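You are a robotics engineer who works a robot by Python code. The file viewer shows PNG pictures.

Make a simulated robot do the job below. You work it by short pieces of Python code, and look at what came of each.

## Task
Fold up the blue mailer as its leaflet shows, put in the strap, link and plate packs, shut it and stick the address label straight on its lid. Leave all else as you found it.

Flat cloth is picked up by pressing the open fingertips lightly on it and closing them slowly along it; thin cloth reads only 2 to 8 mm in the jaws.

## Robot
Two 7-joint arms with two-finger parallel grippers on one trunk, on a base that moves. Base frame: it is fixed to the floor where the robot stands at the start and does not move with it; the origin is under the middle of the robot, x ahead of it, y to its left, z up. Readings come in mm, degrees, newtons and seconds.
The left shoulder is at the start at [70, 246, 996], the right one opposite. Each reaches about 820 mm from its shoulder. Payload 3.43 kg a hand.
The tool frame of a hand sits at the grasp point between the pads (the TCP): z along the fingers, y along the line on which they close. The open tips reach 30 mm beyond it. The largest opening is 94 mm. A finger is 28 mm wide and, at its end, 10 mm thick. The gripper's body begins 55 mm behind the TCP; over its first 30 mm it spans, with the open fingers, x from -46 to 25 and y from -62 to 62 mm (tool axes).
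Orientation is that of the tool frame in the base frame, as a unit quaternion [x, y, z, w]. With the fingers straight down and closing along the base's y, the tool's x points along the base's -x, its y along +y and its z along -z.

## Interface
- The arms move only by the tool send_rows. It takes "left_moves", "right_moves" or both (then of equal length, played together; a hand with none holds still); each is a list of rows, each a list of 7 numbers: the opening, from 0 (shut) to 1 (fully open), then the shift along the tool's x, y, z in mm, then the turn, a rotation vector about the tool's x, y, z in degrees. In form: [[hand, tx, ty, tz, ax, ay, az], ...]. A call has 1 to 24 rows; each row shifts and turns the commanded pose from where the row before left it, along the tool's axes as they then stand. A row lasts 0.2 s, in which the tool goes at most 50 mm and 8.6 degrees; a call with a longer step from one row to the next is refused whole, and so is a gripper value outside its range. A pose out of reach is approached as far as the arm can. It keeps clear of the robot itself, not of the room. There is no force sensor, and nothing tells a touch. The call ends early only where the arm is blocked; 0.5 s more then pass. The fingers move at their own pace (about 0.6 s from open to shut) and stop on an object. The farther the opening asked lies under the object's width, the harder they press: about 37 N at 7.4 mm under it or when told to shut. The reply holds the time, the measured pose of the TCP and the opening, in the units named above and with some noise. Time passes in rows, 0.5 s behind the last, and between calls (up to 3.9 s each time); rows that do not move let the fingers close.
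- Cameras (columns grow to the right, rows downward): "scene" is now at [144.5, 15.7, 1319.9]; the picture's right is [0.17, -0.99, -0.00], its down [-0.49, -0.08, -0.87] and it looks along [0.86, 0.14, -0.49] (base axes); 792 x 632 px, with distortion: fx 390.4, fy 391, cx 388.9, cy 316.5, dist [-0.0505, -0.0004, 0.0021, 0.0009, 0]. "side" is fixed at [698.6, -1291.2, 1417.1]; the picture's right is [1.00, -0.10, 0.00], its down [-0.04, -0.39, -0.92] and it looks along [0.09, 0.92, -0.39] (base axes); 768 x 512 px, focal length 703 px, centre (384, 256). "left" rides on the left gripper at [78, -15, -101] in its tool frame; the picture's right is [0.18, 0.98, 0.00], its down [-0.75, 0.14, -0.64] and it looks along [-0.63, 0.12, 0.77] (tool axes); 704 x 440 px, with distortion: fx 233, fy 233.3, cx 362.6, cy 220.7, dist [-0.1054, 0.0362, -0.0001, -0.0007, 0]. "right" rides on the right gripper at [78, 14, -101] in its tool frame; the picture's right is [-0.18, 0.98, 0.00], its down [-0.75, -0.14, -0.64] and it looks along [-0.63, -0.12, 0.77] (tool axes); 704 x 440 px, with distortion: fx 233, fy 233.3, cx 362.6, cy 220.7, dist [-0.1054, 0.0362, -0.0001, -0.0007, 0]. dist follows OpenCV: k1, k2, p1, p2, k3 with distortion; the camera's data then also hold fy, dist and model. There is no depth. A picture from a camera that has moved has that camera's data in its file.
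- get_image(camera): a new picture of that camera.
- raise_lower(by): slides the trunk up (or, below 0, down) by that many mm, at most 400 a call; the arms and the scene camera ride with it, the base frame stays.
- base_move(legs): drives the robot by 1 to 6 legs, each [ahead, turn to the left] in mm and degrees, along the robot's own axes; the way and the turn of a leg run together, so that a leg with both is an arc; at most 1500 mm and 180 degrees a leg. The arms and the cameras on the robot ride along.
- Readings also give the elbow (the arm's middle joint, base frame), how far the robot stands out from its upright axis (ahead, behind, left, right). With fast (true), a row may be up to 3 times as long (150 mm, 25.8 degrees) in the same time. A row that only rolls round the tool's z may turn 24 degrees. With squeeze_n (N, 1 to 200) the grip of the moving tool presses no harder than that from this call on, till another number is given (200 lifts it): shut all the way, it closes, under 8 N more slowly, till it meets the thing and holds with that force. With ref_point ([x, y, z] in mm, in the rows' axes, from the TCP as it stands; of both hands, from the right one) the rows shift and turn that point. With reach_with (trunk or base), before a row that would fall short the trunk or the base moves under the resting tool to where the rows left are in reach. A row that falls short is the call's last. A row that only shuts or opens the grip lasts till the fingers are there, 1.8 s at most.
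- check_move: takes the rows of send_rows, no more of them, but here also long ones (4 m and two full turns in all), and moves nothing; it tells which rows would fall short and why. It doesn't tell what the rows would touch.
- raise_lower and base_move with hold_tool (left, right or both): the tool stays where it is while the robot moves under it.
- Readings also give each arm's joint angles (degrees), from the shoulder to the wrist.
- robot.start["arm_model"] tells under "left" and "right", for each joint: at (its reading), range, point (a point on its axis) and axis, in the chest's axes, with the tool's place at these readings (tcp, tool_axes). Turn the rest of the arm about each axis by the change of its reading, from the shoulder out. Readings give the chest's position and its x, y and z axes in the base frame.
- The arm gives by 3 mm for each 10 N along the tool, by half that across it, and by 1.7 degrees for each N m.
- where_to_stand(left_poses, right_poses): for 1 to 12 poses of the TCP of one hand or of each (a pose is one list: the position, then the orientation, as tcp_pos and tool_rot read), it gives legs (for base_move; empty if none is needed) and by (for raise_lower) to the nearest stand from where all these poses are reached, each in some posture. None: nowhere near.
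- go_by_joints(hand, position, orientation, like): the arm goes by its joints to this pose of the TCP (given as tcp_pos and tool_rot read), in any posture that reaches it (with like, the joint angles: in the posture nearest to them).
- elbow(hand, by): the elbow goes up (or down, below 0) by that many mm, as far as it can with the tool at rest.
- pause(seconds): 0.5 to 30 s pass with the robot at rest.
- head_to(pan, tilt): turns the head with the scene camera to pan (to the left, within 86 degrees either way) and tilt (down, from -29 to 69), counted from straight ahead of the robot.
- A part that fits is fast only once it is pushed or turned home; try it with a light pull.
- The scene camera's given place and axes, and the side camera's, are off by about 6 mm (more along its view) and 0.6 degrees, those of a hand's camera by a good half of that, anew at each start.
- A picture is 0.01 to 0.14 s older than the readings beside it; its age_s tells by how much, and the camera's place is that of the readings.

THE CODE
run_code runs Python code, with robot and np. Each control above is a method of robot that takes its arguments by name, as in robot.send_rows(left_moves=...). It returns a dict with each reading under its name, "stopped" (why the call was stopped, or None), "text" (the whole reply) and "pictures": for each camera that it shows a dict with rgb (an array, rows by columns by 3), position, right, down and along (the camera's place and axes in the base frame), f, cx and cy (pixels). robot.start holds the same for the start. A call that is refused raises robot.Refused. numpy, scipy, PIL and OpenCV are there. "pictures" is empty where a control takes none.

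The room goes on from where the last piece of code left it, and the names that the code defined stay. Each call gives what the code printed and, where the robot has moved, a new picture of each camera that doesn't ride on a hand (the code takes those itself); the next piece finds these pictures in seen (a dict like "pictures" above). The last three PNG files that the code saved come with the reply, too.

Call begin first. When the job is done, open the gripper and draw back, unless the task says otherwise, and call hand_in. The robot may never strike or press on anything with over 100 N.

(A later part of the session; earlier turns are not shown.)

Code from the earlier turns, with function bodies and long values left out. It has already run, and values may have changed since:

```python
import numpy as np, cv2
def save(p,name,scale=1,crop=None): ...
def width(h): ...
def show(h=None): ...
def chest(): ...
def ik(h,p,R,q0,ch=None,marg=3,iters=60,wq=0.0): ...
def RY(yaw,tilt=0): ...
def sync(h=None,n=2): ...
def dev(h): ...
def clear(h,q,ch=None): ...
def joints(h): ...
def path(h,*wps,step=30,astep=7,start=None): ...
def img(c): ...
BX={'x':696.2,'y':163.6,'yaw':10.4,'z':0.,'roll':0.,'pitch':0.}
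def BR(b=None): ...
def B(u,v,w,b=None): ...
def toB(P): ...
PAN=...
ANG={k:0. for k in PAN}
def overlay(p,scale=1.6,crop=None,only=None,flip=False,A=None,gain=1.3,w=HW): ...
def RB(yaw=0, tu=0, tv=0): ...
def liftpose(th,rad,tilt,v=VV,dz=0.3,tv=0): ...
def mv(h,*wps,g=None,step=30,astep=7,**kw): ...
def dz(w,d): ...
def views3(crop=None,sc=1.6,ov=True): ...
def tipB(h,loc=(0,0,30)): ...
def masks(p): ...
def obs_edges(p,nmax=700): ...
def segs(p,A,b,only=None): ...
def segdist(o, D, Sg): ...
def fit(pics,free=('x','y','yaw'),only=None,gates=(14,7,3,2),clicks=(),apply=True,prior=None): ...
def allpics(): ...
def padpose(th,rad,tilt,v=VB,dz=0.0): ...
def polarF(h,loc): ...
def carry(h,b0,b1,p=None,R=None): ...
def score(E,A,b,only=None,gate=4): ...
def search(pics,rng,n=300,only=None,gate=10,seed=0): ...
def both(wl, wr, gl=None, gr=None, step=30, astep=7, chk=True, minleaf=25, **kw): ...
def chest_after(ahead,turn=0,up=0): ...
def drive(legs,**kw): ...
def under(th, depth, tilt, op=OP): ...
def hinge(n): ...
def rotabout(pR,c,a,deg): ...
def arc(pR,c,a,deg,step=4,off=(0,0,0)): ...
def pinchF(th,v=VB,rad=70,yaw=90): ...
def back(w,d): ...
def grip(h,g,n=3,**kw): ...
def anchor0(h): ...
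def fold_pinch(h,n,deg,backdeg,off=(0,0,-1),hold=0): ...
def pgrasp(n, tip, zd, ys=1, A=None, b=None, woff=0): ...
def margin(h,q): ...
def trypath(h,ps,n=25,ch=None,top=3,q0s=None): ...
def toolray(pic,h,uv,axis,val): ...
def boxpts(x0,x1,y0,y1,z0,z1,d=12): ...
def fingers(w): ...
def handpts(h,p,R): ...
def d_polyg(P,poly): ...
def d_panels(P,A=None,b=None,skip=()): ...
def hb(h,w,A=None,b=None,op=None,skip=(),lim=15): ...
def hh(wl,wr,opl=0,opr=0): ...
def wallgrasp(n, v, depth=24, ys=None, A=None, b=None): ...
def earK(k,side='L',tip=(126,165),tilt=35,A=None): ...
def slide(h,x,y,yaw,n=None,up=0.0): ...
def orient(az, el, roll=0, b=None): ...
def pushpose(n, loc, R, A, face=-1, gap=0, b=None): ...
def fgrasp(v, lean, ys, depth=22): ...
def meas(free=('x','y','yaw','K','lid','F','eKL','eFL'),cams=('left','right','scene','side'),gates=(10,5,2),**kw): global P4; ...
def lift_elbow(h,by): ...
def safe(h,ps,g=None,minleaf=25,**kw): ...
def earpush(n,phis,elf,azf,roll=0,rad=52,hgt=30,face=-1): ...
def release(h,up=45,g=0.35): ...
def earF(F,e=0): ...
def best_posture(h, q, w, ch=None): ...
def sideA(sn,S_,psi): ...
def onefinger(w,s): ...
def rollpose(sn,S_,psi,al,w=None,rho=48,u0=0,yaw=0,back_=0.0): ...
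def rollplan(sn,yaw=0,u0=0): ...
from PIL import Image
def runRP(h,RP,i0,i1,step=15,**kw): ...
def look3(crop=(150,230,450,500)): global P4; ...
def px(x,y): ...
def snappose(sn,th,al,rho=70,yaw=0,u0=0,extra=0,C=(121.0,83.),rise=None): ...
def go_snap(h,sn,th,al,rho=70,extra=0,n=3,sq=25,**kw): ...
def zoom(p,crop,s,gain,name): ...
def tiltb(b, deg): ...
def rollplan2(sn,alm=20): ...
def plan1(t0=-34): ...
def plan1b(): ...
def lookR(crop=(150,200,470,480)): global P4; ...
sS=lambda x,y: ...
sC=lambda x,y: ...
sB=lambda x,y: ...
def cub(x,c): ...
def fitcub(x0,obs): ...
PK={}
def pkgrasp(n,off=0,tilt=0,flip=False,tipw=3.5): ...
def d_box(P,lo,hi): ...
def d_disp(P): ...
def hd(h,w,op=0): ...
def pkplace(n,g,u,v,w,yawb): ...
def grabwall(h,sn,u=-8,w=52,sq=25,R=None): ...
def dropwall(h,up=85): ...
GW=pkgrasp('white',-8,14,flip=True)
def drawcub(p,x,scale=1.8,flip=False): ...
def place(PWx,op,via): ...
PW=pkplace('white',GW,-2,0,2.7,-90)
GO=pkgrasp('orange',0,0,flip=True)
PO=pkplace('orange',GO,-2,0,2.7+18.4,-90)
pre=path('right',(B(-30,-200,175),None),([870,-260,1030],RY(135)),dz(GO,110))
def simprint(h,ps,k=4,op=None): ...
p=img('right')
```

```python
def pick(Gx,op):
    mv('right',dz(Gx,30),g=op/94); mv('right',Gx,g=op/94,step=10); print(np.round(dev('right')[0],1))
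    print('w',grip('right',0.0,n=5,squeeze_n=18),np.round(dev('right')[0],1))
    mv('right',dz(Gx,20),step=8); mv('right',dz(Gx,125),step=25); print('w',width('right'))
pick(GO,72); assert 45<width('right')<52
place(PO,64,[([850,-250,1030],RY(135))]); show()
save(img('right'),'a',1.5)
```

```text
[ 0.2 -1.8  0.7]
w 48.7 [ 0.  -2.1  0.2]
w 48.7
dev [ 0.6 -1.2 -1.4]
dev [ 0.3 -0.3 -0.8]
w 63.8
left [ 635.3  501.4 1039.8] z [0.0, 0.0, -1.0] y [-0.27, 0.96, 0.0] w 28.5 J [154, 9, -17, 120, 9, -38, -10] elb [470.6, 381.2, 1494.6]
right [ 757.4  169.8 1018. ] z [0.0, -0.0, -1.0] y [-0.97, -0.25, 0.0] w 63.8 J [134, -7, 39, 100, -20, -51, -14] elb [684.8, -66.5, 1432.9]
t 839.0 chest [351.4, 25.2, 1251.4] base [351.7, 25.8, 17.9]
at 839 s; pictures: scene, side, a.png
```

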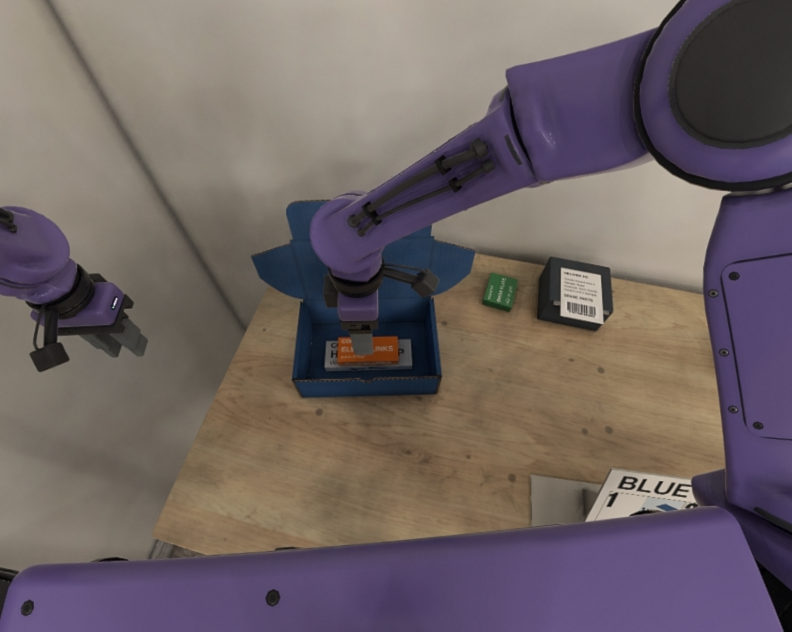

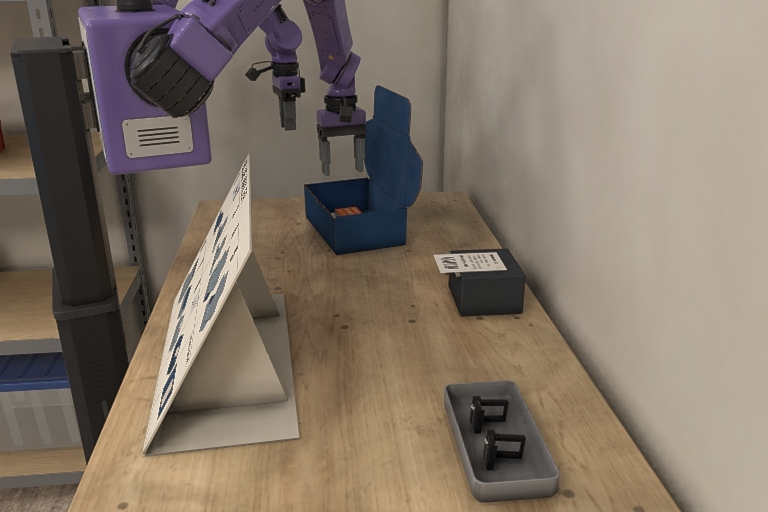

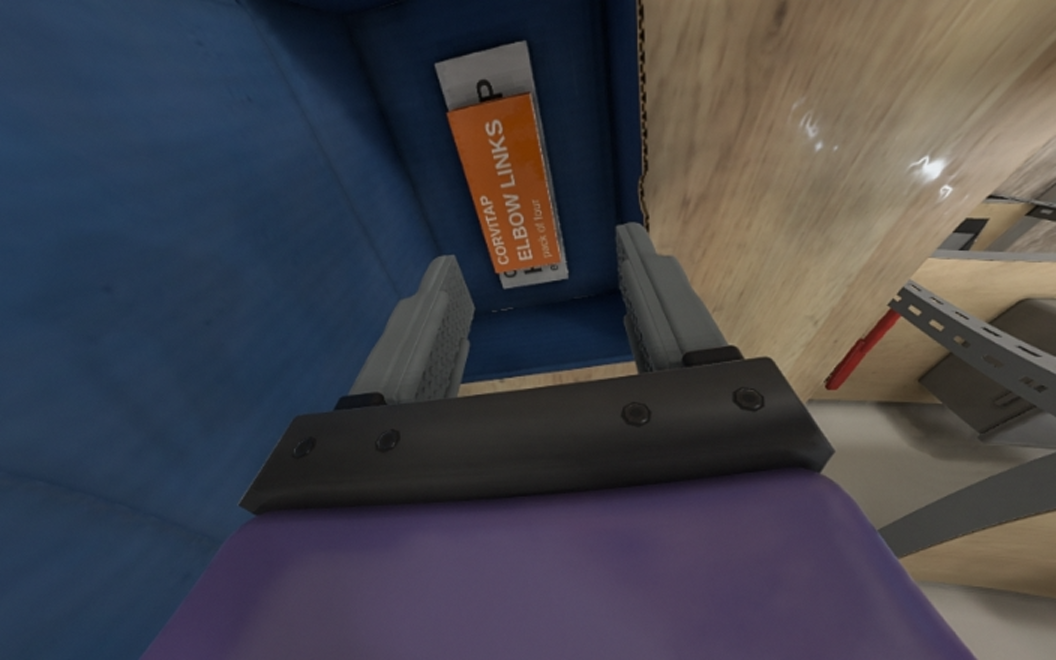

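```python
GG_=pkgrasp('green',0,0); PG=pkplace('green',GG_,-2,0,2.7+18.4+19.3,-90)
pre=path('right',(B(-30,-200,175),None),([860,-130,1040],RY(45)),([960,-100,1030],RY(-7)),dz(GG_,110))
simprint('right',pre+path('right',GG_,start=pre[-1]),k=3,op=80); print(hd('right',GG_,78),hb('right',GG_,lim=80))
safe('right',pre,g=78/94); p=img('right'); Image.fromarray(drawcub(p,PK['green'],flip=True)).save('a.png')
```

```text
0 [ 765.  141. 1021.] 0.0 [136  -3  37 105 -22 -49 -16] {} {}
3 [ 783.   58. 1023.] 0.0 [141   8  29 116 -28 -45 -22] {} {}
6 [ 802.  -26. 1025.] 0.0 [147  19  19 124 -35 -43 -29] {} {}
9 [ 821.  -61. 1030.] 0.0 [150  19  12 123 -29 -42 -20] {} {}
12 [ 841.  -95. 1035.] 0.0 [152  19   5 121 -24 -42 -12] {} {}
15 [ 860. -130. 1040.] 0.0 [153  19  -1 119 -17 -43  -3] {} {}
18 [ 898. -119. 1036.] 0.0 [147  15  -1 109  -8 -45  10] {} {}
21 [ 935. -108. 1032.] 0.0 [141  11  -2 100   2 -48  25] {} {}
24 [ 967.  -85. 1018.] 0.0 [133   7  -2  89   8 -51  36] {} {}
27 [982. -55. 966.] 0.0 [123   4   1  81   9 -49  37] {} {}
30 [982. -55. 884.] 0.0 [110   4   1  73   7 -43  35] {'disp': 28} {}
23 {'dR': 33}
at 845 s; pictures: scene, side, a.png
```

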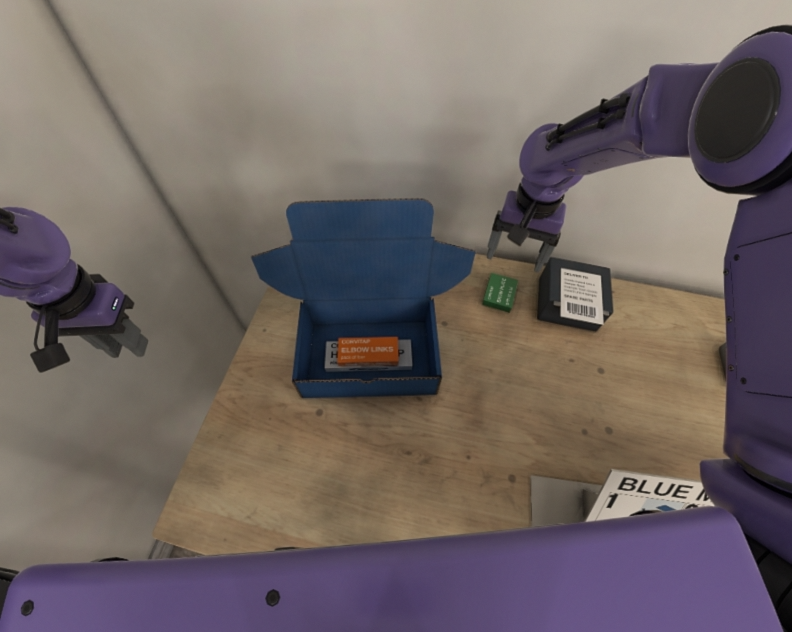

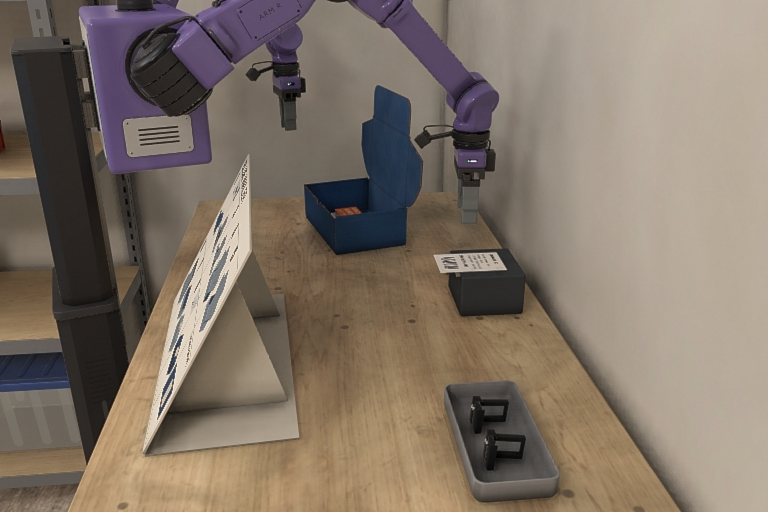

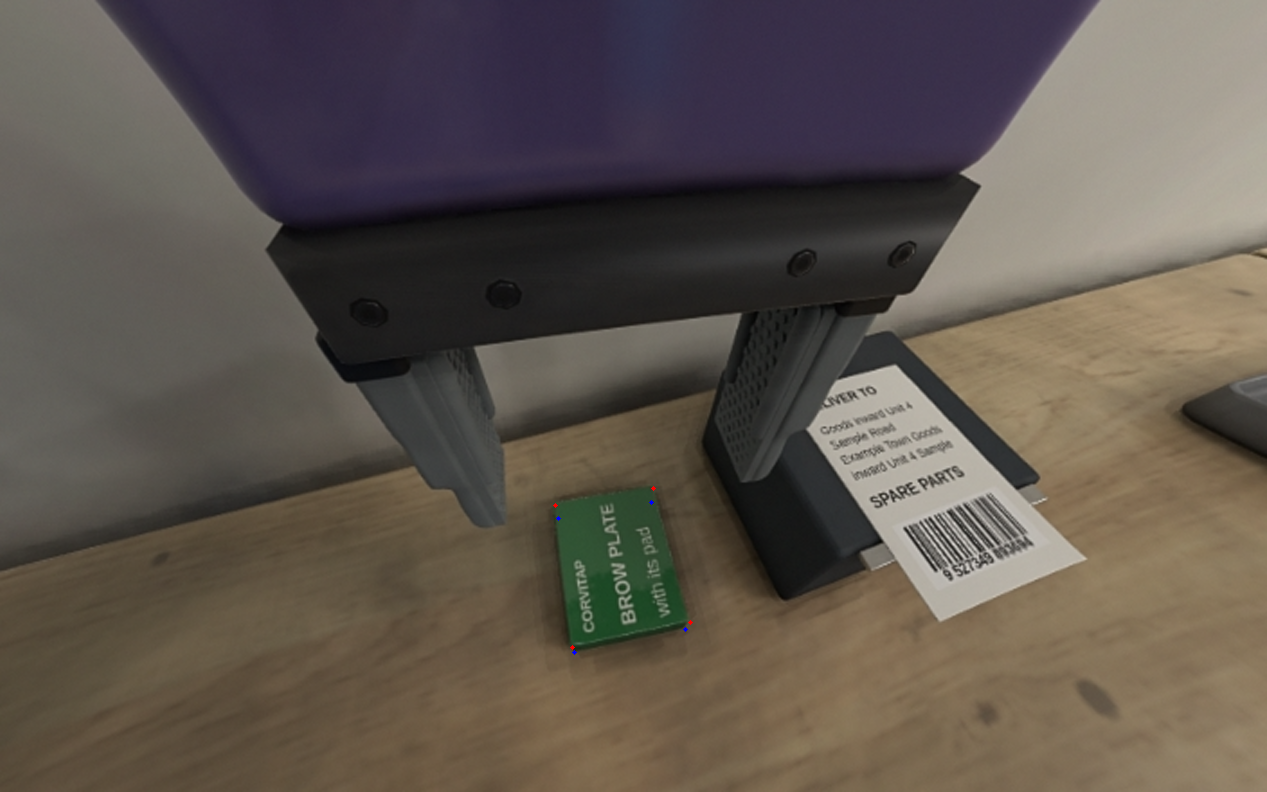

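```python
PLAB1=p
PG=pkplace('green',GG_,-2,0,2.7+18.4+19.3,90)
pick(GG_,78); assert 54<width('right')<62
place(PG,72,[([960,-100,1030],None),([860,-130,1040],RY(45))])
save(img('right'),'a',1.5)
mv('right',(B(-50,-220,200),RY(60)),g=0.3); show()
meas(free=('x','y','yaw','F','K','lid'),cams=('right','scene','side'))
for n in ('lid','tuck','dL','dR','K','F'): print(n,PAN[n])
```

```text
[ 1.8  0.3 -1.5]
w 56.2 [ 1.3  0.4 -1.8]
w 56.2
dev [ 0.7  0.8 -0.4]
dev [ 0.3  0.7 -0.5]
w 72.9
left [ 635.6  501.5 1039.6] z [0.0, 0.0, -1.0] y [-0.27, 0.96, 0.0] w 28.5 J [154, 9, -17, 119, 9, -38, -10] elb [470.5, 380.8, 1494.5]
right [ 786.6  -51.6 1048.4] z [0.0, 0.0, -1.0] y [-0.86, 0.5, -0.0] w 28.1 J [158, 12, 12, 129, -19, -39, -1] elb [639.3, -200.8, 1502.8]
t 867.6 chest [351.5, 24.6, 1252.4] base [351.7, 25.8, 17.9]
fit {'x': (779.4, 0.1), 'y': (176.4, 0.1), 'yaw': (14.6, 0.0), 'F': (92.5, 0.2), 'K': (84.8, 0.2), 'lid': (3.1, 0.3)} n [(516, 649), (621, 700), (459, 700)] rms 0.61
lid ('K', (156, 0), (0, -1), [(156, -110.3), (156, 110.3), (307, 110.3), (307, -110.3)])
tuck ('lid', (307, 0), (0, -1), [(307, -105), (307, 105), (360, 105), (374, 99), (379.5, 86), (379.5, -86), (374, -99), (360, -105)])
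dL ('lid', (0, 110.3), (1, 0), [(158.5, 110.3), (164, 130), (180, 152), (220.5, 179.8), (274, 179.8), (298, 110.3)])
dR ('lid', (0, -110.3), (-1, 0), [(158.5, -110.3), (164, -130), (180, -152), (220.5, -179.8), (274, -179.8), (298, -110.3)])
K ('base', (76.5, 0), (0, -1), [(76.5, -118), (76.5, 118), (156, 118), (156, -118)])
F ('base', (-76.5, 0), (0, 1), [(-76.5, -118), (-76.5, 118), (-155, 118), (-155, 10), (-145, 0), (-155, -10), (-155, -118)])
at 868 s; pictures: scene, side, a.png
```

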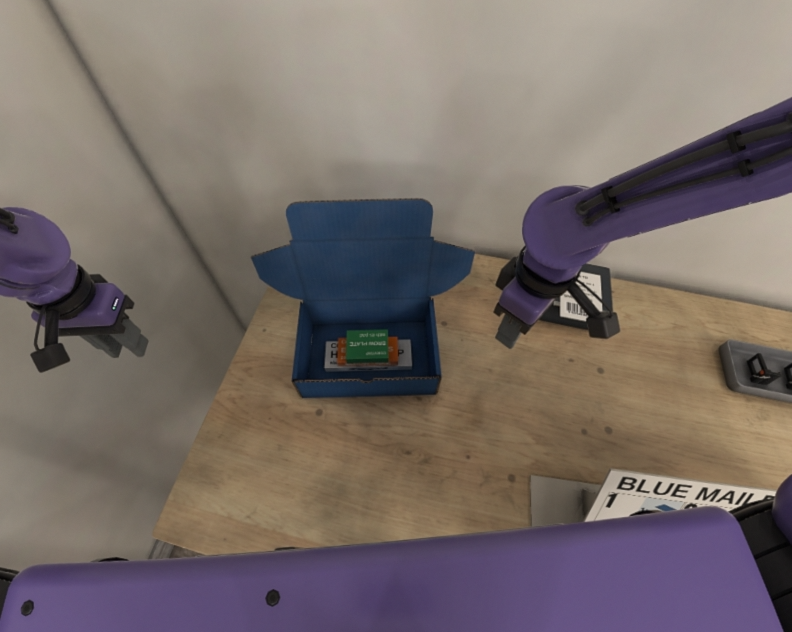

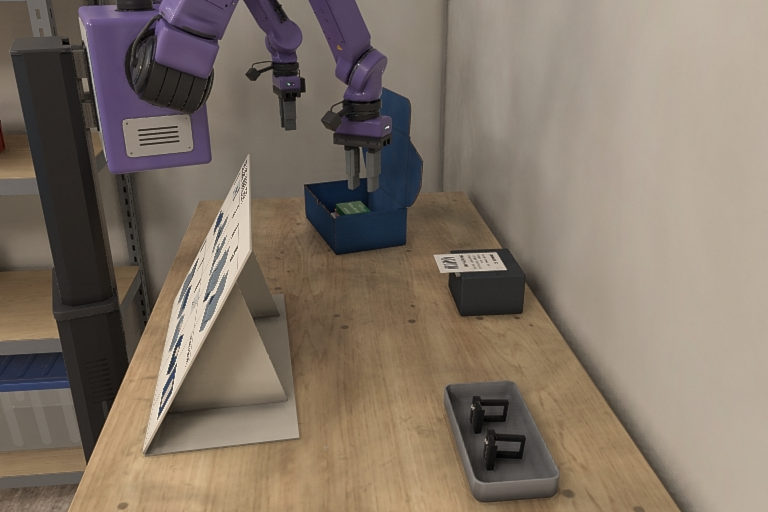

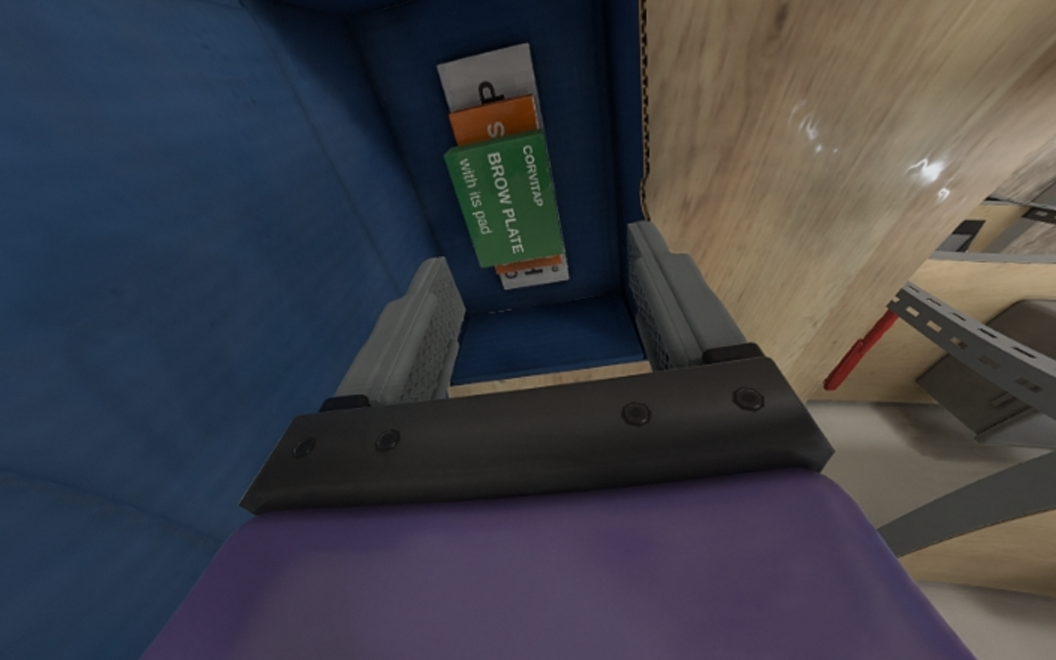

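```python
ANG.update(F=90,K=87.3,lid=0); BX.update(x=779.8,y=175.3,yaw=14.7)
def dgrasp(n,ang,beta=35,ys=1,h=104,r=50,A=None):
    sg=1 if n=='dL' else -1; A=dict(ANG if A is None else A,**{n:ang}); b=np.radians(beta)
    return pgrasp(n,(156+h,sg*(110.3+r)),(-np.cos(b),-sg*np.sin(b)),ys,A),A
for h,n in (('right','dR'),('left','dL')):
  for beta in (28,40):
    for ys in (1,-1):
        L=[dgrasp(n,a,beta,ys) for a in range(0,137,8)]; ps=[back(L[0][0],50)]+[l[0] for l in L]
        o=trypath(h,ps,n=12,top=2); hbm={}
        for w,A in L:
            for k,v in hb(h,w,A,op=20,skip=(n,),lim=30).items(): hbm[k]=min(hbm.get(k,99),v)
        print(h,beta,ys,hbm)
        for s,q0,q1,W in o: print('    ',round(s),np.round(q0).astype(int),np.round(q1).astype(int),W)
print(joints('left'),joints('right'))
```

```text
right 28 1 {'tuck': 12, 'f:lid': 10}
     18 [108  54  70  95 -33 -81 -30] [127   4  49  99 -50 -84 152] {}
     16 [115  52  60  95 -29 -77 -35] [137  -7  39  99 -40 -69 141] {}
right 28 -1 {'tuck': 12, 'f:lid': 10}
     -2 [ 61  49 131  95  58 113 -82] [ 74  17 104  99 -16 159  50] {'leaf': -5}
right 40 1 {'f:lid': 12, 'tuck': 24}
     8 [109  59  64  95 -23 -72 -46] [126  -2  50  99 -55 -92 164] {}
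     5 [104  60  70  95 -26 -74 -44] [ 120    2   54   99  -57 -100  167] {}
right 40 -1 {'f:lid': 12, 'tuck': 24}
     6 [140  28  10  95  32 -62  92] [132  -8  44  99  82  83 111] {}
     5 [139  31  13  95  26 -61  96] [136 -12  40  99  90  77 111] {}
left 28 1 {'tuck': 12, 'f:lid': 10}
     5 [ 64  45 131  86  54 119 -96] [ 70  21 108 102 -20 158  41] {}
left 28 -1 {'tuck': 12, 'f:lid': 10}
     20 [106  50  72  86 -28 -88 -39] [127   8  49 102 -56 -81 146] {}
     18 [113  48  61  86 -23 -83 -43] [139  -5  36 102 -44 -62 133] {}
left 40 1 {'f:lid': 12, 'tuck': 24}
     10 [135  16   1  83  51 -78  84] [125   4  50 104  64  91 106] {}
     4 [133  27  12  83  33 -73  93] [135  -6  41 104  81  76 110] {}
left 40 -1 {'f:lid': 12, 'tuck': 24}
     12 [107  53  65  83 -15 -82 -54] [128   1  47 104 -61 -86 158] {}
     10 [102  54  71  83 -18 -84 -51] [121   7  54 104 -64 -96 162] {}
[153.8   9.3 -16.7 119.4   8.7 -38.2 -10.3] [157.5  12.3  11.7 129.4 -19.1 -38.8  -0.6]
at 868 s; pictures: none, as the robot has not moved
```

```python
gR,_=dgrasp('dR',0,33,1,r=52)
ps=path('right',(B(30,-290,270),None),back(gR,60))
simprint('right',ps,k=3,op=30)
safe('right',ps,g=30/94); mv('right',back(gR,8),g=30/94,step=15)
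P4=allpics(); fit([P4[c] for c in ('right','scene','side')],free=('x','y','yaw','K','lid','dR'),gates=(8,4,2),apply=False)
Image.fromarray(overlay(P4['right'],1.8)).save('a.png'); Image.fromarray(overlay(P4['scene'],3,crop=(220,120,620,420))).save('b.png')
```

```text
0 [ 806.  -60. 1064.] 0.0 [158  15  10 126 -18 -44  -2] {} {}
3 [ 863.  -88. 1106.] 0.0 [159  20   7 115 -14 -57  -7] {} {}
6 [ 892.  -75. 1118.] 0.0 [156  30  11 109 -14 -60 -19] {} {}
9 [ 905.  -41. 1114.] 0.0 [147  40  21 104 -14 -61 -36] {} {}
12 [ 919.   -7. 1110.] 0.0 [133  45  34  95  -8 -66 -56] {} {}
fit {'x': (779.2, 0.1), 'y': (175.5, 0.1), 'yaw': (14.8, 0.0), 'K': (85.7, 0.2), 'lid': (1.7, 0.2), 'dR': (1.5, 0.2)} n [(631, 700), (614, 700), (534, 700)] rms 0.67
at 872 s; pictures: scene, side, a.png, b.png
```

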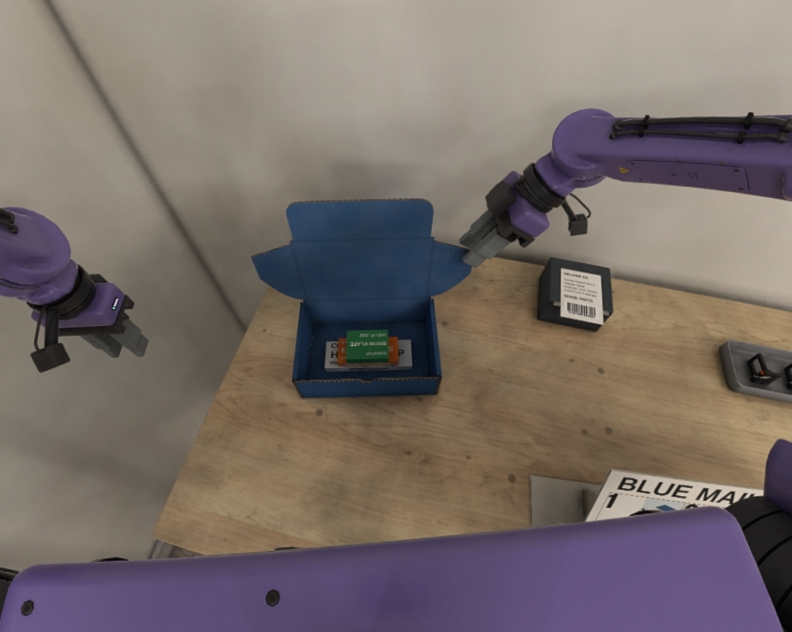

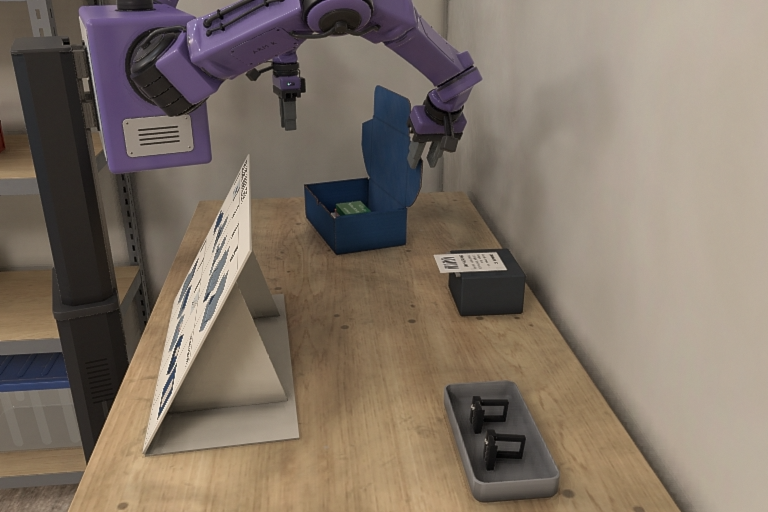

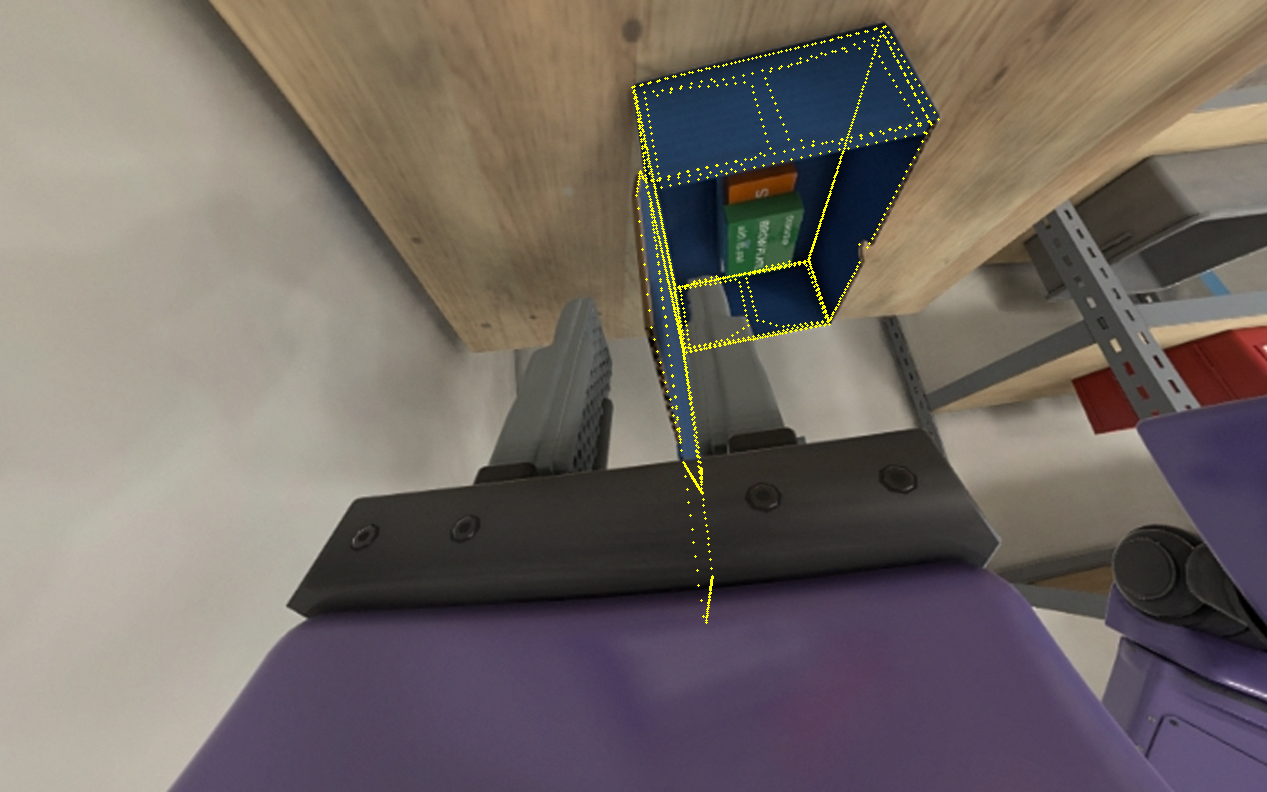

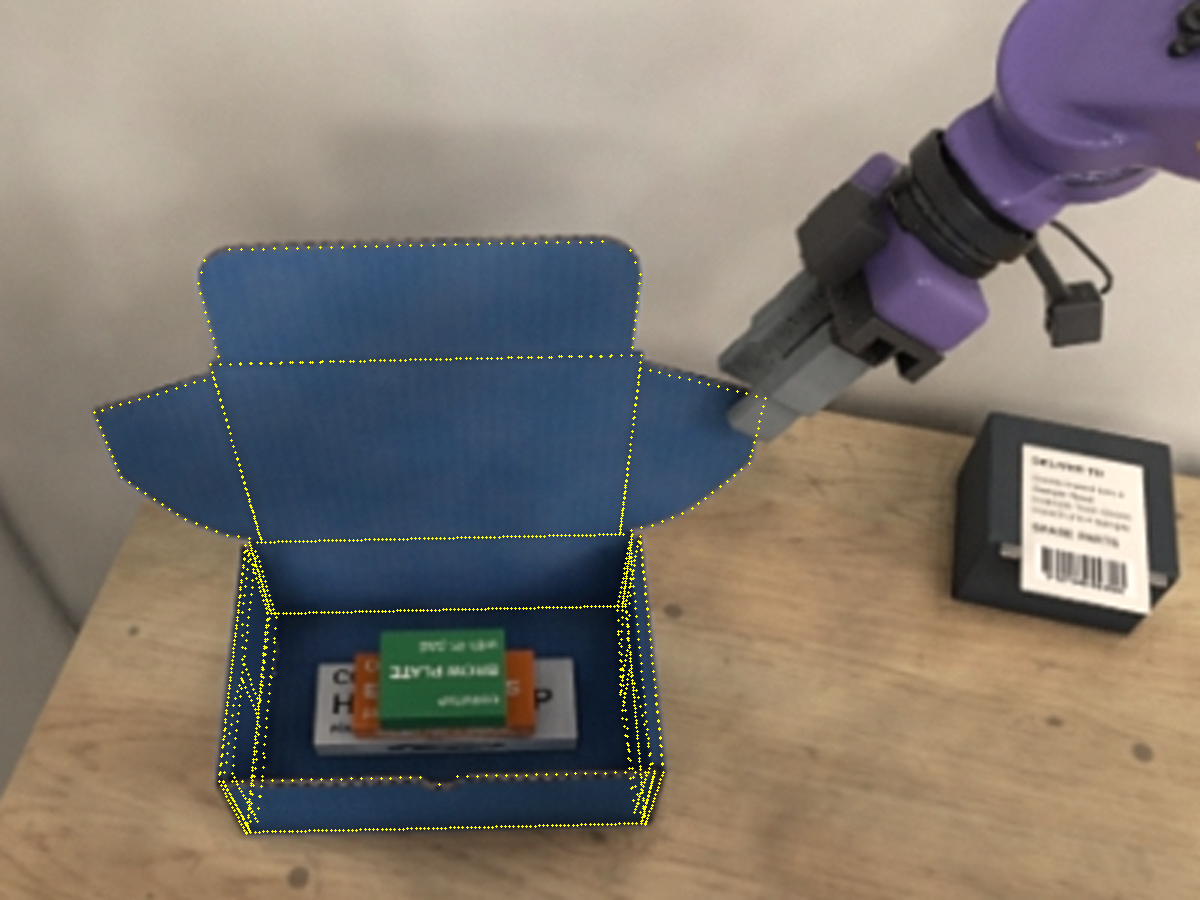

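```python
ANG.update(K=86.2,lid=1.2); BX.update(x=779.4,y=175.4,yaw=14.75)
def dseq(n,beta,ys,phimax=55,h=106,r=52):
    L=[dgrasp(n,a,beta,ys,h,r) for a in np.linspace(0,96,13)]
    L+=[dgrasp(n,96,beta,ys,h,r,A=dict(ANG,lid=l)) for l in np.linspace(5,phimax+4,12)]
    return L
def chestclear(w,ch):
    c,C=ch; P=np.array([w[0]-w[1][:,2]*d for d in (135,190,230)]); Lc=(P-c)@C
    return round(float(d_box(Lc,[-100,-175,-175],[125,175,150]).min()-52))
for bk in (0,-40,-75):
  ch=chest_after(bk); print('back',bk)
  for h,n,ys in (('right','dR',1),('left','dL',-1)):
    for beta in (12,22):
        L=dseq(n,beta,ys); ps=[back(L[0][0],50)]+[l[0] for l in L]+[back(L[-1][0],35)]
        o=trypath(h,ps,n=10,top=1,ch=ch); hbm={}
        if bk==0:
          for w,A in L:
            for k,v in hb(h,w,A,op=20,skip=(n,),lim=25).items(): hbm[k]=min(hbm.get(k,99),v)
        print(' ',h,beta,hbm,'chest',chestclear(ps[-1],ch),[(round(s),np.round(q0).astype(int).tolist(),np.round(q1).astype(int).tolist(),W) for s,q0,q1,W in o])
```

```text
back 0
  right 12 {'tuck': 18, 'f:SR': 2, 'f:spR': 1, 'f:IR': 3, 'f:eFR': 9} chest -30 [(0, [121, 41, 56, 93, -32, -84, -22], [60, 34, 64, 136, -143, -145, 171], {'leaf': -1, 'table': 46})]
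  right 22 {'f:SR': 2, 'f:spR': 1, 'f:IR': 2, 'f:F': 12, 'f:eFR': 8} chest 11 [(-10, [118, 48, 59, 95, -31, -79, -30], [52, 32, 64, 130, -157, -148, 171], {'leaf': -19, 'table': 18})]
  left 12 {'tuck': 18, 'f:SL': 3, 'f:spL': 2, 'f:IL': 3, 'f:eFL': 9} chest -21 [(1, [119, 39, 57, 86, -29, -88, -31], [80, 38, 46, 141, -150, -128, 171], {'table': 46})]
  left 22 {'f:SL': 3, 'f:spL': 1, 'f:IL': 2, 'f:F': 12, 'f:eFL': 8} chest 12 [(1, [128, 38, 40, 86, -13, -76, -50], [107, -22, 21, 135, -24, 140, -48], {'table': 18})]
back -40
  right 12 {} chest 7 [(1, [117, 35, 58, 81, -29, -87, -26], [72, 32, 60, 133, -139, -135, 171], {'leaf': 2, 'table': 46})]
  right 22 {} chest 23 [(-10, [114, 42, 60, 83, -27, -82, -34], [61, 31, 62, 127, -153, -141, 171], {'leaf': -20, 'table': 18})]
  left 12 {} chest 17 [(1, [122, 27, 44, 73, -15, -84, -44], [123, -22, 22, 137, -3, 102, -25], {'table': 46})]
  left 22 {} chest 30 [(1, [70, 35, 128, 73, -48, -127, -14], [74, 38, 49, 132, -163, -126, 169], {'table': 18})]
back -75
  right 12 {} chest 41 [(0, [113, 29, 59, 69, -26, -90, -30], [81, 29, 56, 129, -137, -126, 171], {'leaf': 1, 'table': 46})]
  right 22 {} chest 47 [(-8, [111, 36, 62, 71, -23, -86, -37], [68, 29, 59, 124, -151, -134, 171], {'leaf': -17, 'table': 18})]
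  left 12 {} chest 52 [(1, [116, 22, 46, 59, -12, -90, -46], [125, -22, 19, 133, -1, 94, -21], {'table': 46})]
  left 22 {} chest 55 []
at 872 s; pictures: none, as the robot has not moved
```

```python
At=dict(ANG,tuck=63)
for h,n,ys in (('right','dR',1),('left','dL',-1)):
  for beta in (42,50):
    L=[dgrasp(n,a,beta,ys,102,50,A=At) for a in np.linspace(0,98,13)]; hbm={}
    for w,A in L:
        for k,v in hb(h,w,A,op=24,skip=(n,),lim=30).items(): hbm[k]=min(hbm.get(k,99),v)
    ps=[back(L[0][0],40)]+[l[0] for l in L]+[back(L[-1][0],40)]
    print(h,beta,hbm,chestclear(ps[-1],chest()),[(round(s),np.round(q0).astype(int).tolist(),np.round(q1).astype(int).tolist(),W) for s,q0,q1,W in trypath(h,ps,n=8,top=1)])
gR=dgrasp('dR',0,46,1,102,50)[0]
def tuckpush(v,tv,yaw=0):
    out=[]
    for t in (-12,0,10,20,30,40,50,60,70,80,89,97):
        A=dict(ANG,tuck=t); R=RB(yaw,np.interp(t,[0,90],[-4,12]),tv)
        out.append((pushpose('tuck',(307+50,v),R,A),A))
    return out
for yaw in (0,90,-90):
  for v,tv in ((-50,-25),(-20,-25)):
    L=tuckpush(v,tv,yaw); hbm={}
    for w,A in L:
        for k,x in hb('left',w,A,lim=30).items(): hbm[k]=min(hbm.get(k,99),x)
    print(yaw,v,tv,hbm,min(hh(w,gR) for w,A in L),[(round(s),np.round(q0).astype(int).tolist(),np.round(q1).astype(int).tolist(),W) for s,q0,q1,W in trypath('left',[l[0] for l in L],n=8,top=2)])
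```

```text
right 42 {'tuck': 17} 121 [(10, [106, 59, 65, 95, -23, -70, -49], [128, 25, 56, 131, -87, -85, 144], {})]
right 50 {'tuck': 27} 91 [(6, [101, 62, 68, 93, -16, -68, -58], [112, 29, 65, 134, -94, -108, 155], {'leaf': 69})]
left 42 {'tuck': 17} 129 [(10, [104, 54, 66, 83, -15, -80, -56], [131, 32, 50, 134, -95, -77, 133], {})]
left 50 {'tuck': 27} 99 [(6, [68, 55, 112, 81, -26, -93, -46], [65, 44, 103, 138, -110, -126, 130], {})]
0 -50 -25 {} 108 [(33, [113, 10, 63, 63, -13, -82, 59], [130, 19, 51, 106, -43, -40, 74], {}), (24, [124, 1, 42, 63, 11, -76, 46], [144, 5, 36, 106, -6, -29, 42], {})]
0 -20 -25 {} 134 [(36, [114, 14, 63, 67, -14, -82, 58], [130, 25, 52, 108, -46, -43, 73], {}), (25, [125, 6, 41, 67, 10, -76, 44], [145, 9, 34, 108, -8, -29, 40], {})]
90 -50 -25 {} 106 [(23, [119, 6, 53, 63, -2, -78, 143], [139, 12, 43, 106, -26, -33, 148], {}), (18, [77, 6, 126, 63, 40, 121, -84], [59, 19, 127, 106, 27, 113, -59], {})]
90 -20 -25 {} 132 [(25, [120, 10, 52, 66, -3, -78, 141], [139, 17, 41, 108, -28, -34, 147], {}), (16, [76, 11, 127, 66, 41, 123, -86], [57, 24, 130, 108, 28, 114, -61], {})]
-90 -50 -25 {} 106 [(34, [110, 11, 70, 63, -19, -84, -27], [124, 23, 58, 106, -51, -47, -9], {}), (31, [117, 8, 57, 63, -7, -80, -34], [136, 15, 46, 106, -33, -35, -25], {})]
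-90 -20 -25 {} 132 [(36, [111, 16, 69, 66, -19, -85, -28], [124, 29, 58, 108, -52, -48, -11], {}), (34, [117, 12, 57, 66, -8, -80, -35], [135, 21, 46, 108, -37, -37, -25], {})]
at 872 s; pictures: none, as the robot has not moved
```

```python
mv('right',back(gR,12),g=30/94,step=10); mv('right',gR,g=30/94,step=8)
print('pinch',grip('right',0.0,n=4,squeeze_n=40),np.round(dev('right')[0],1))
TP=tuckpush(-40,-25,0)
w0=TP[0][0]; print(np.round(toB(w0[0])))
ps=path('left',([650,380,1130],RB(0,0,-10)),(B(20,120,345),RB(0,0,-25)),(B(95,0,362),w0[1]),w0)
simprint('left',ps,k=3,op=0)
```

```text
pinch 1.9 [ 1.9 -0.4 -0.7]
[123. -27. 302.]
0 [ 638.  481. 1055.] 0.0 [157   8 -15 121  10 -41  -9] {} {}
3 [ 645.  420. 1100.] 0.0 [166   6  -9 126  16 -48  -3] {} {}
6 [ 670.  366. 1141.] 0.0 [169 -15 -10 124  54 -65 -16] {} {}
9 [ 729.  324. 1173.] 0.0 [166 -12  -5 112  58 -73  -6] {} {}
12 [ 789.  277. 1198.] 0.0 [160 -12   1  99  62 -78   5] {} {}
15 [ 851.  219. 1209.] 0.0 [150 -16   5  81  64 -85  19] {} {}
18 [ 894.  187. 1172.] 0.0 [139 -20   5  68  63 -84  24] {} {'f:tuck': 4}
19 [ 905.  180. 1152.] 0.0 [135 -21   4  64  63 -83  24] {} {'f:tuck': 14}
at 875 s; pictures: scene, side
```

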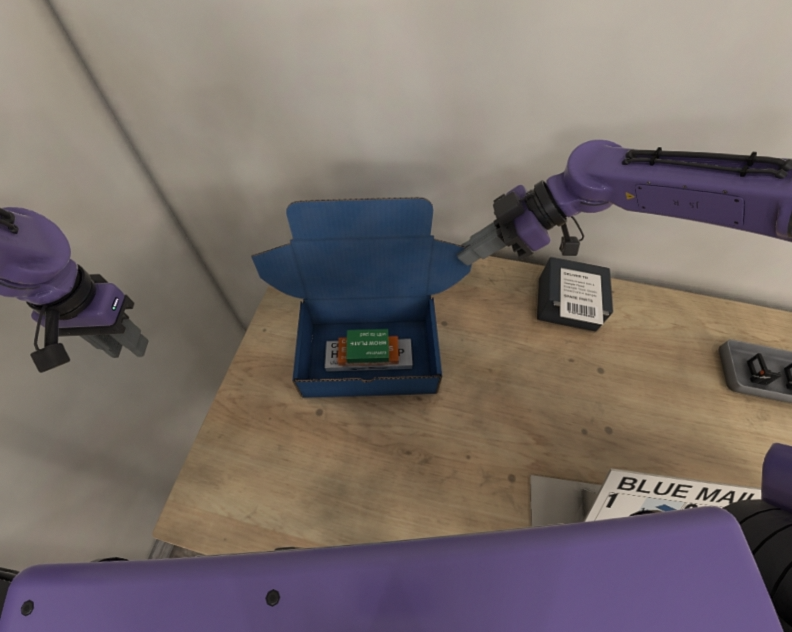

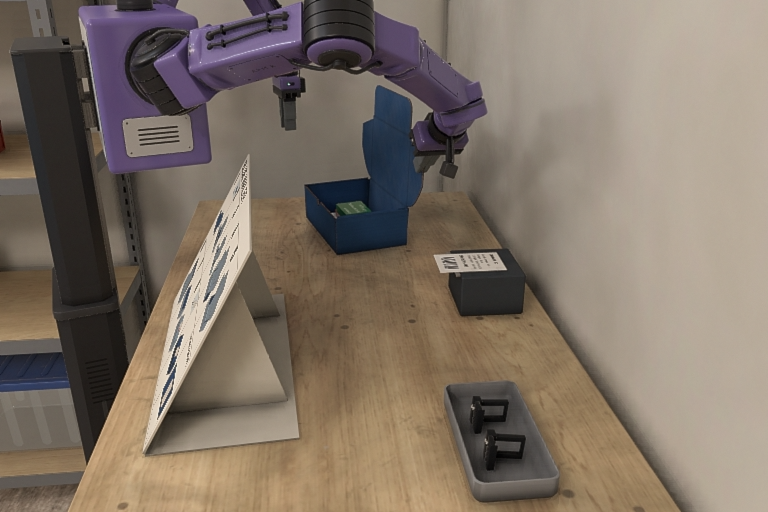

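```python
mv('left',([650,380,1110],RB(0,0,-15)),g=0)
print(lift_elbow('left',-90),joints('left'))
ps=path('left',(B(20,120,345),RB(0,0,-25)),(B(80,10,362),w0[1]),dz(w0,58),w0)
simprint('left',ps+[t[0] for t in TP[1:]],k=3)
safe('left',ps,g=0); show()
P4=allpics(); Image.fromarray(overlay(P4['side'],4,crop=(280,20,520,270))).save('a.png')
```

```text
-6.300000000000182 [169.6  17.1  -3.1 127.3  11.  -50.6   5.9]
0 [ 670.  366. 1124.] 0.0 [168  17   0 124  14 -53   8] {} {}
3 [ 729.  324. 1167.] 0.0 [164  16  10 113  22 -61  15] {} {}
6 [ 785.  278. 1198.] 0.0 [157  11  18 100  28 -68  22] {} {}
9 [ 837.  224. 1209.] 0.0 [148   3  24  85  32 -75  31] {} {}
12 [ 905.  180. 1210.] 0.1 [134  -6  26  60  36 -85  40] {} {}
15 [ 891.  177. 1158.] 0.0 [134  -6  25  69  33 -74  33] {} {}
18 [ 863.  169. 1160.] 0.0 [144  -5  26  84  31 -60  28] {} {}
21 [ 835.  162. 1147.] 0.0 [150  -4  27  97  30 -46  22] {} {}
24 [ 818.  157. 1120.] 0.0 [152  -4  28 106  28 -32  16] {} {}
25 [ 817.  157. 1111.] 0.1 [151  -5  28 107  28 -30  15] {} {}
left [ 907.7  175.7 1152.1] z [0.04, -0.43, -0.9] y [-0.23, 0.87, -0.43] w 0.0 J [130, -7, 26, 64, 33, -76, 34] elb [581.8, 305.9, 1417.8]
right [ 912.5   21.5 1052.8] z [-0.21, 0.69, -0.7] y [-0.97, -0.25, 0.04] w 1.9 J [118, 49, 40, 94, -3, -56, -71] elb [737.8, -322.9, 1329.9]
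t 881.5 chest [351.4, 24.3, 1252.1] base [351.7, 25.8, 17.9]
at 881 s; pictures: scene, side, a.png
```

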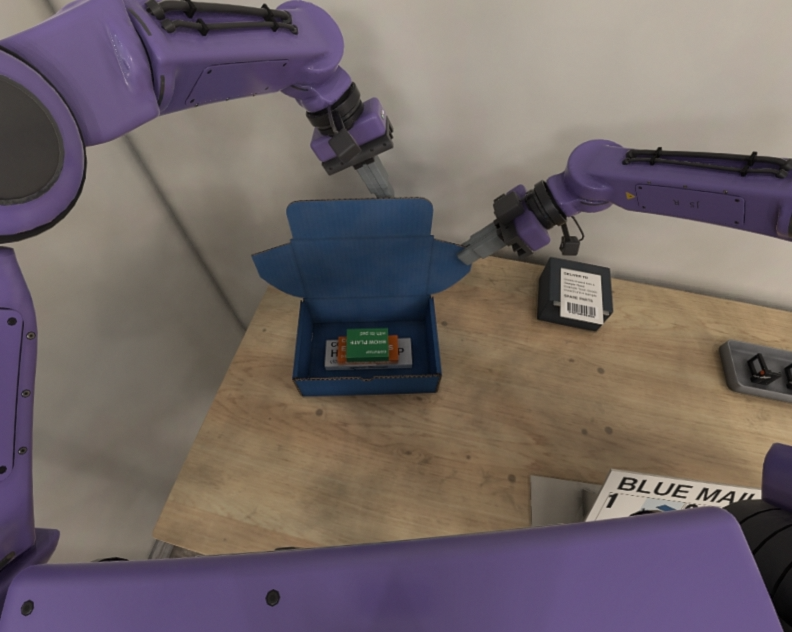

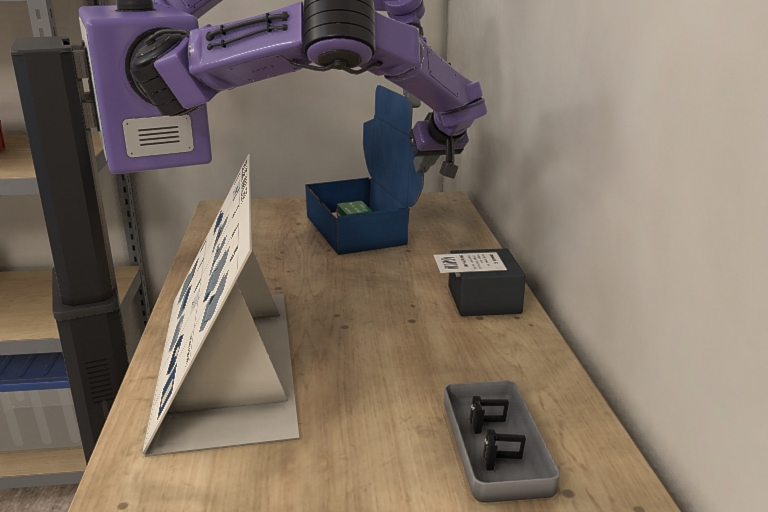

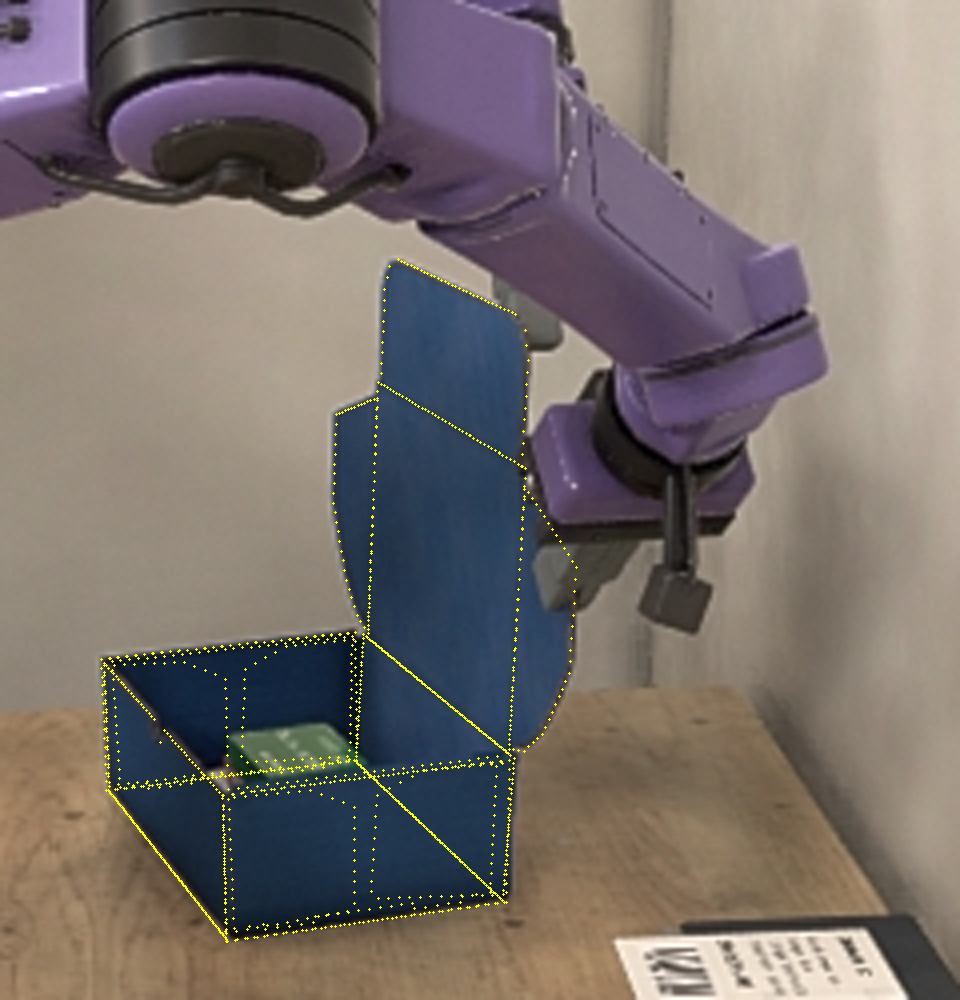

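```python
print(dev('left')); sync('left')
ps=path('left',*[t[0] for t in TP[1:7]],step=8); safe('left',ps,g=0); ANG['tuck']=50
P4=allpics(); fit([P4[c] for c in ('right','scene','side')],free=('x','y','yaw','lid','tuck','dR'),gates=(12,5,2),apply=False)
Image.fromarray(overlay(P4['side'],4,crop=(280,20,520,270))).save('a.png'); Image.fromarray(overlay(P4['scene'],3,crop=(220,120,620,420))).save('b.png')
```

```text
(array([ 2.8, -4.5,  0.1]), array([-0.2, -0. ,  0. ]))
fit {'x': (777.7, 0.2), 'y': (164.2, 0.2), 'yaw': (20.9, 0.1), 'lid': (3.0, 0.2), 'tuck': (32.3, 0.6), 'dR': (8.0, 0.3)} n [(250, 651), (201, 700), (189, 700)] rms 0.94
at 886 s; pictures: scene, side, a.png, b.png
```

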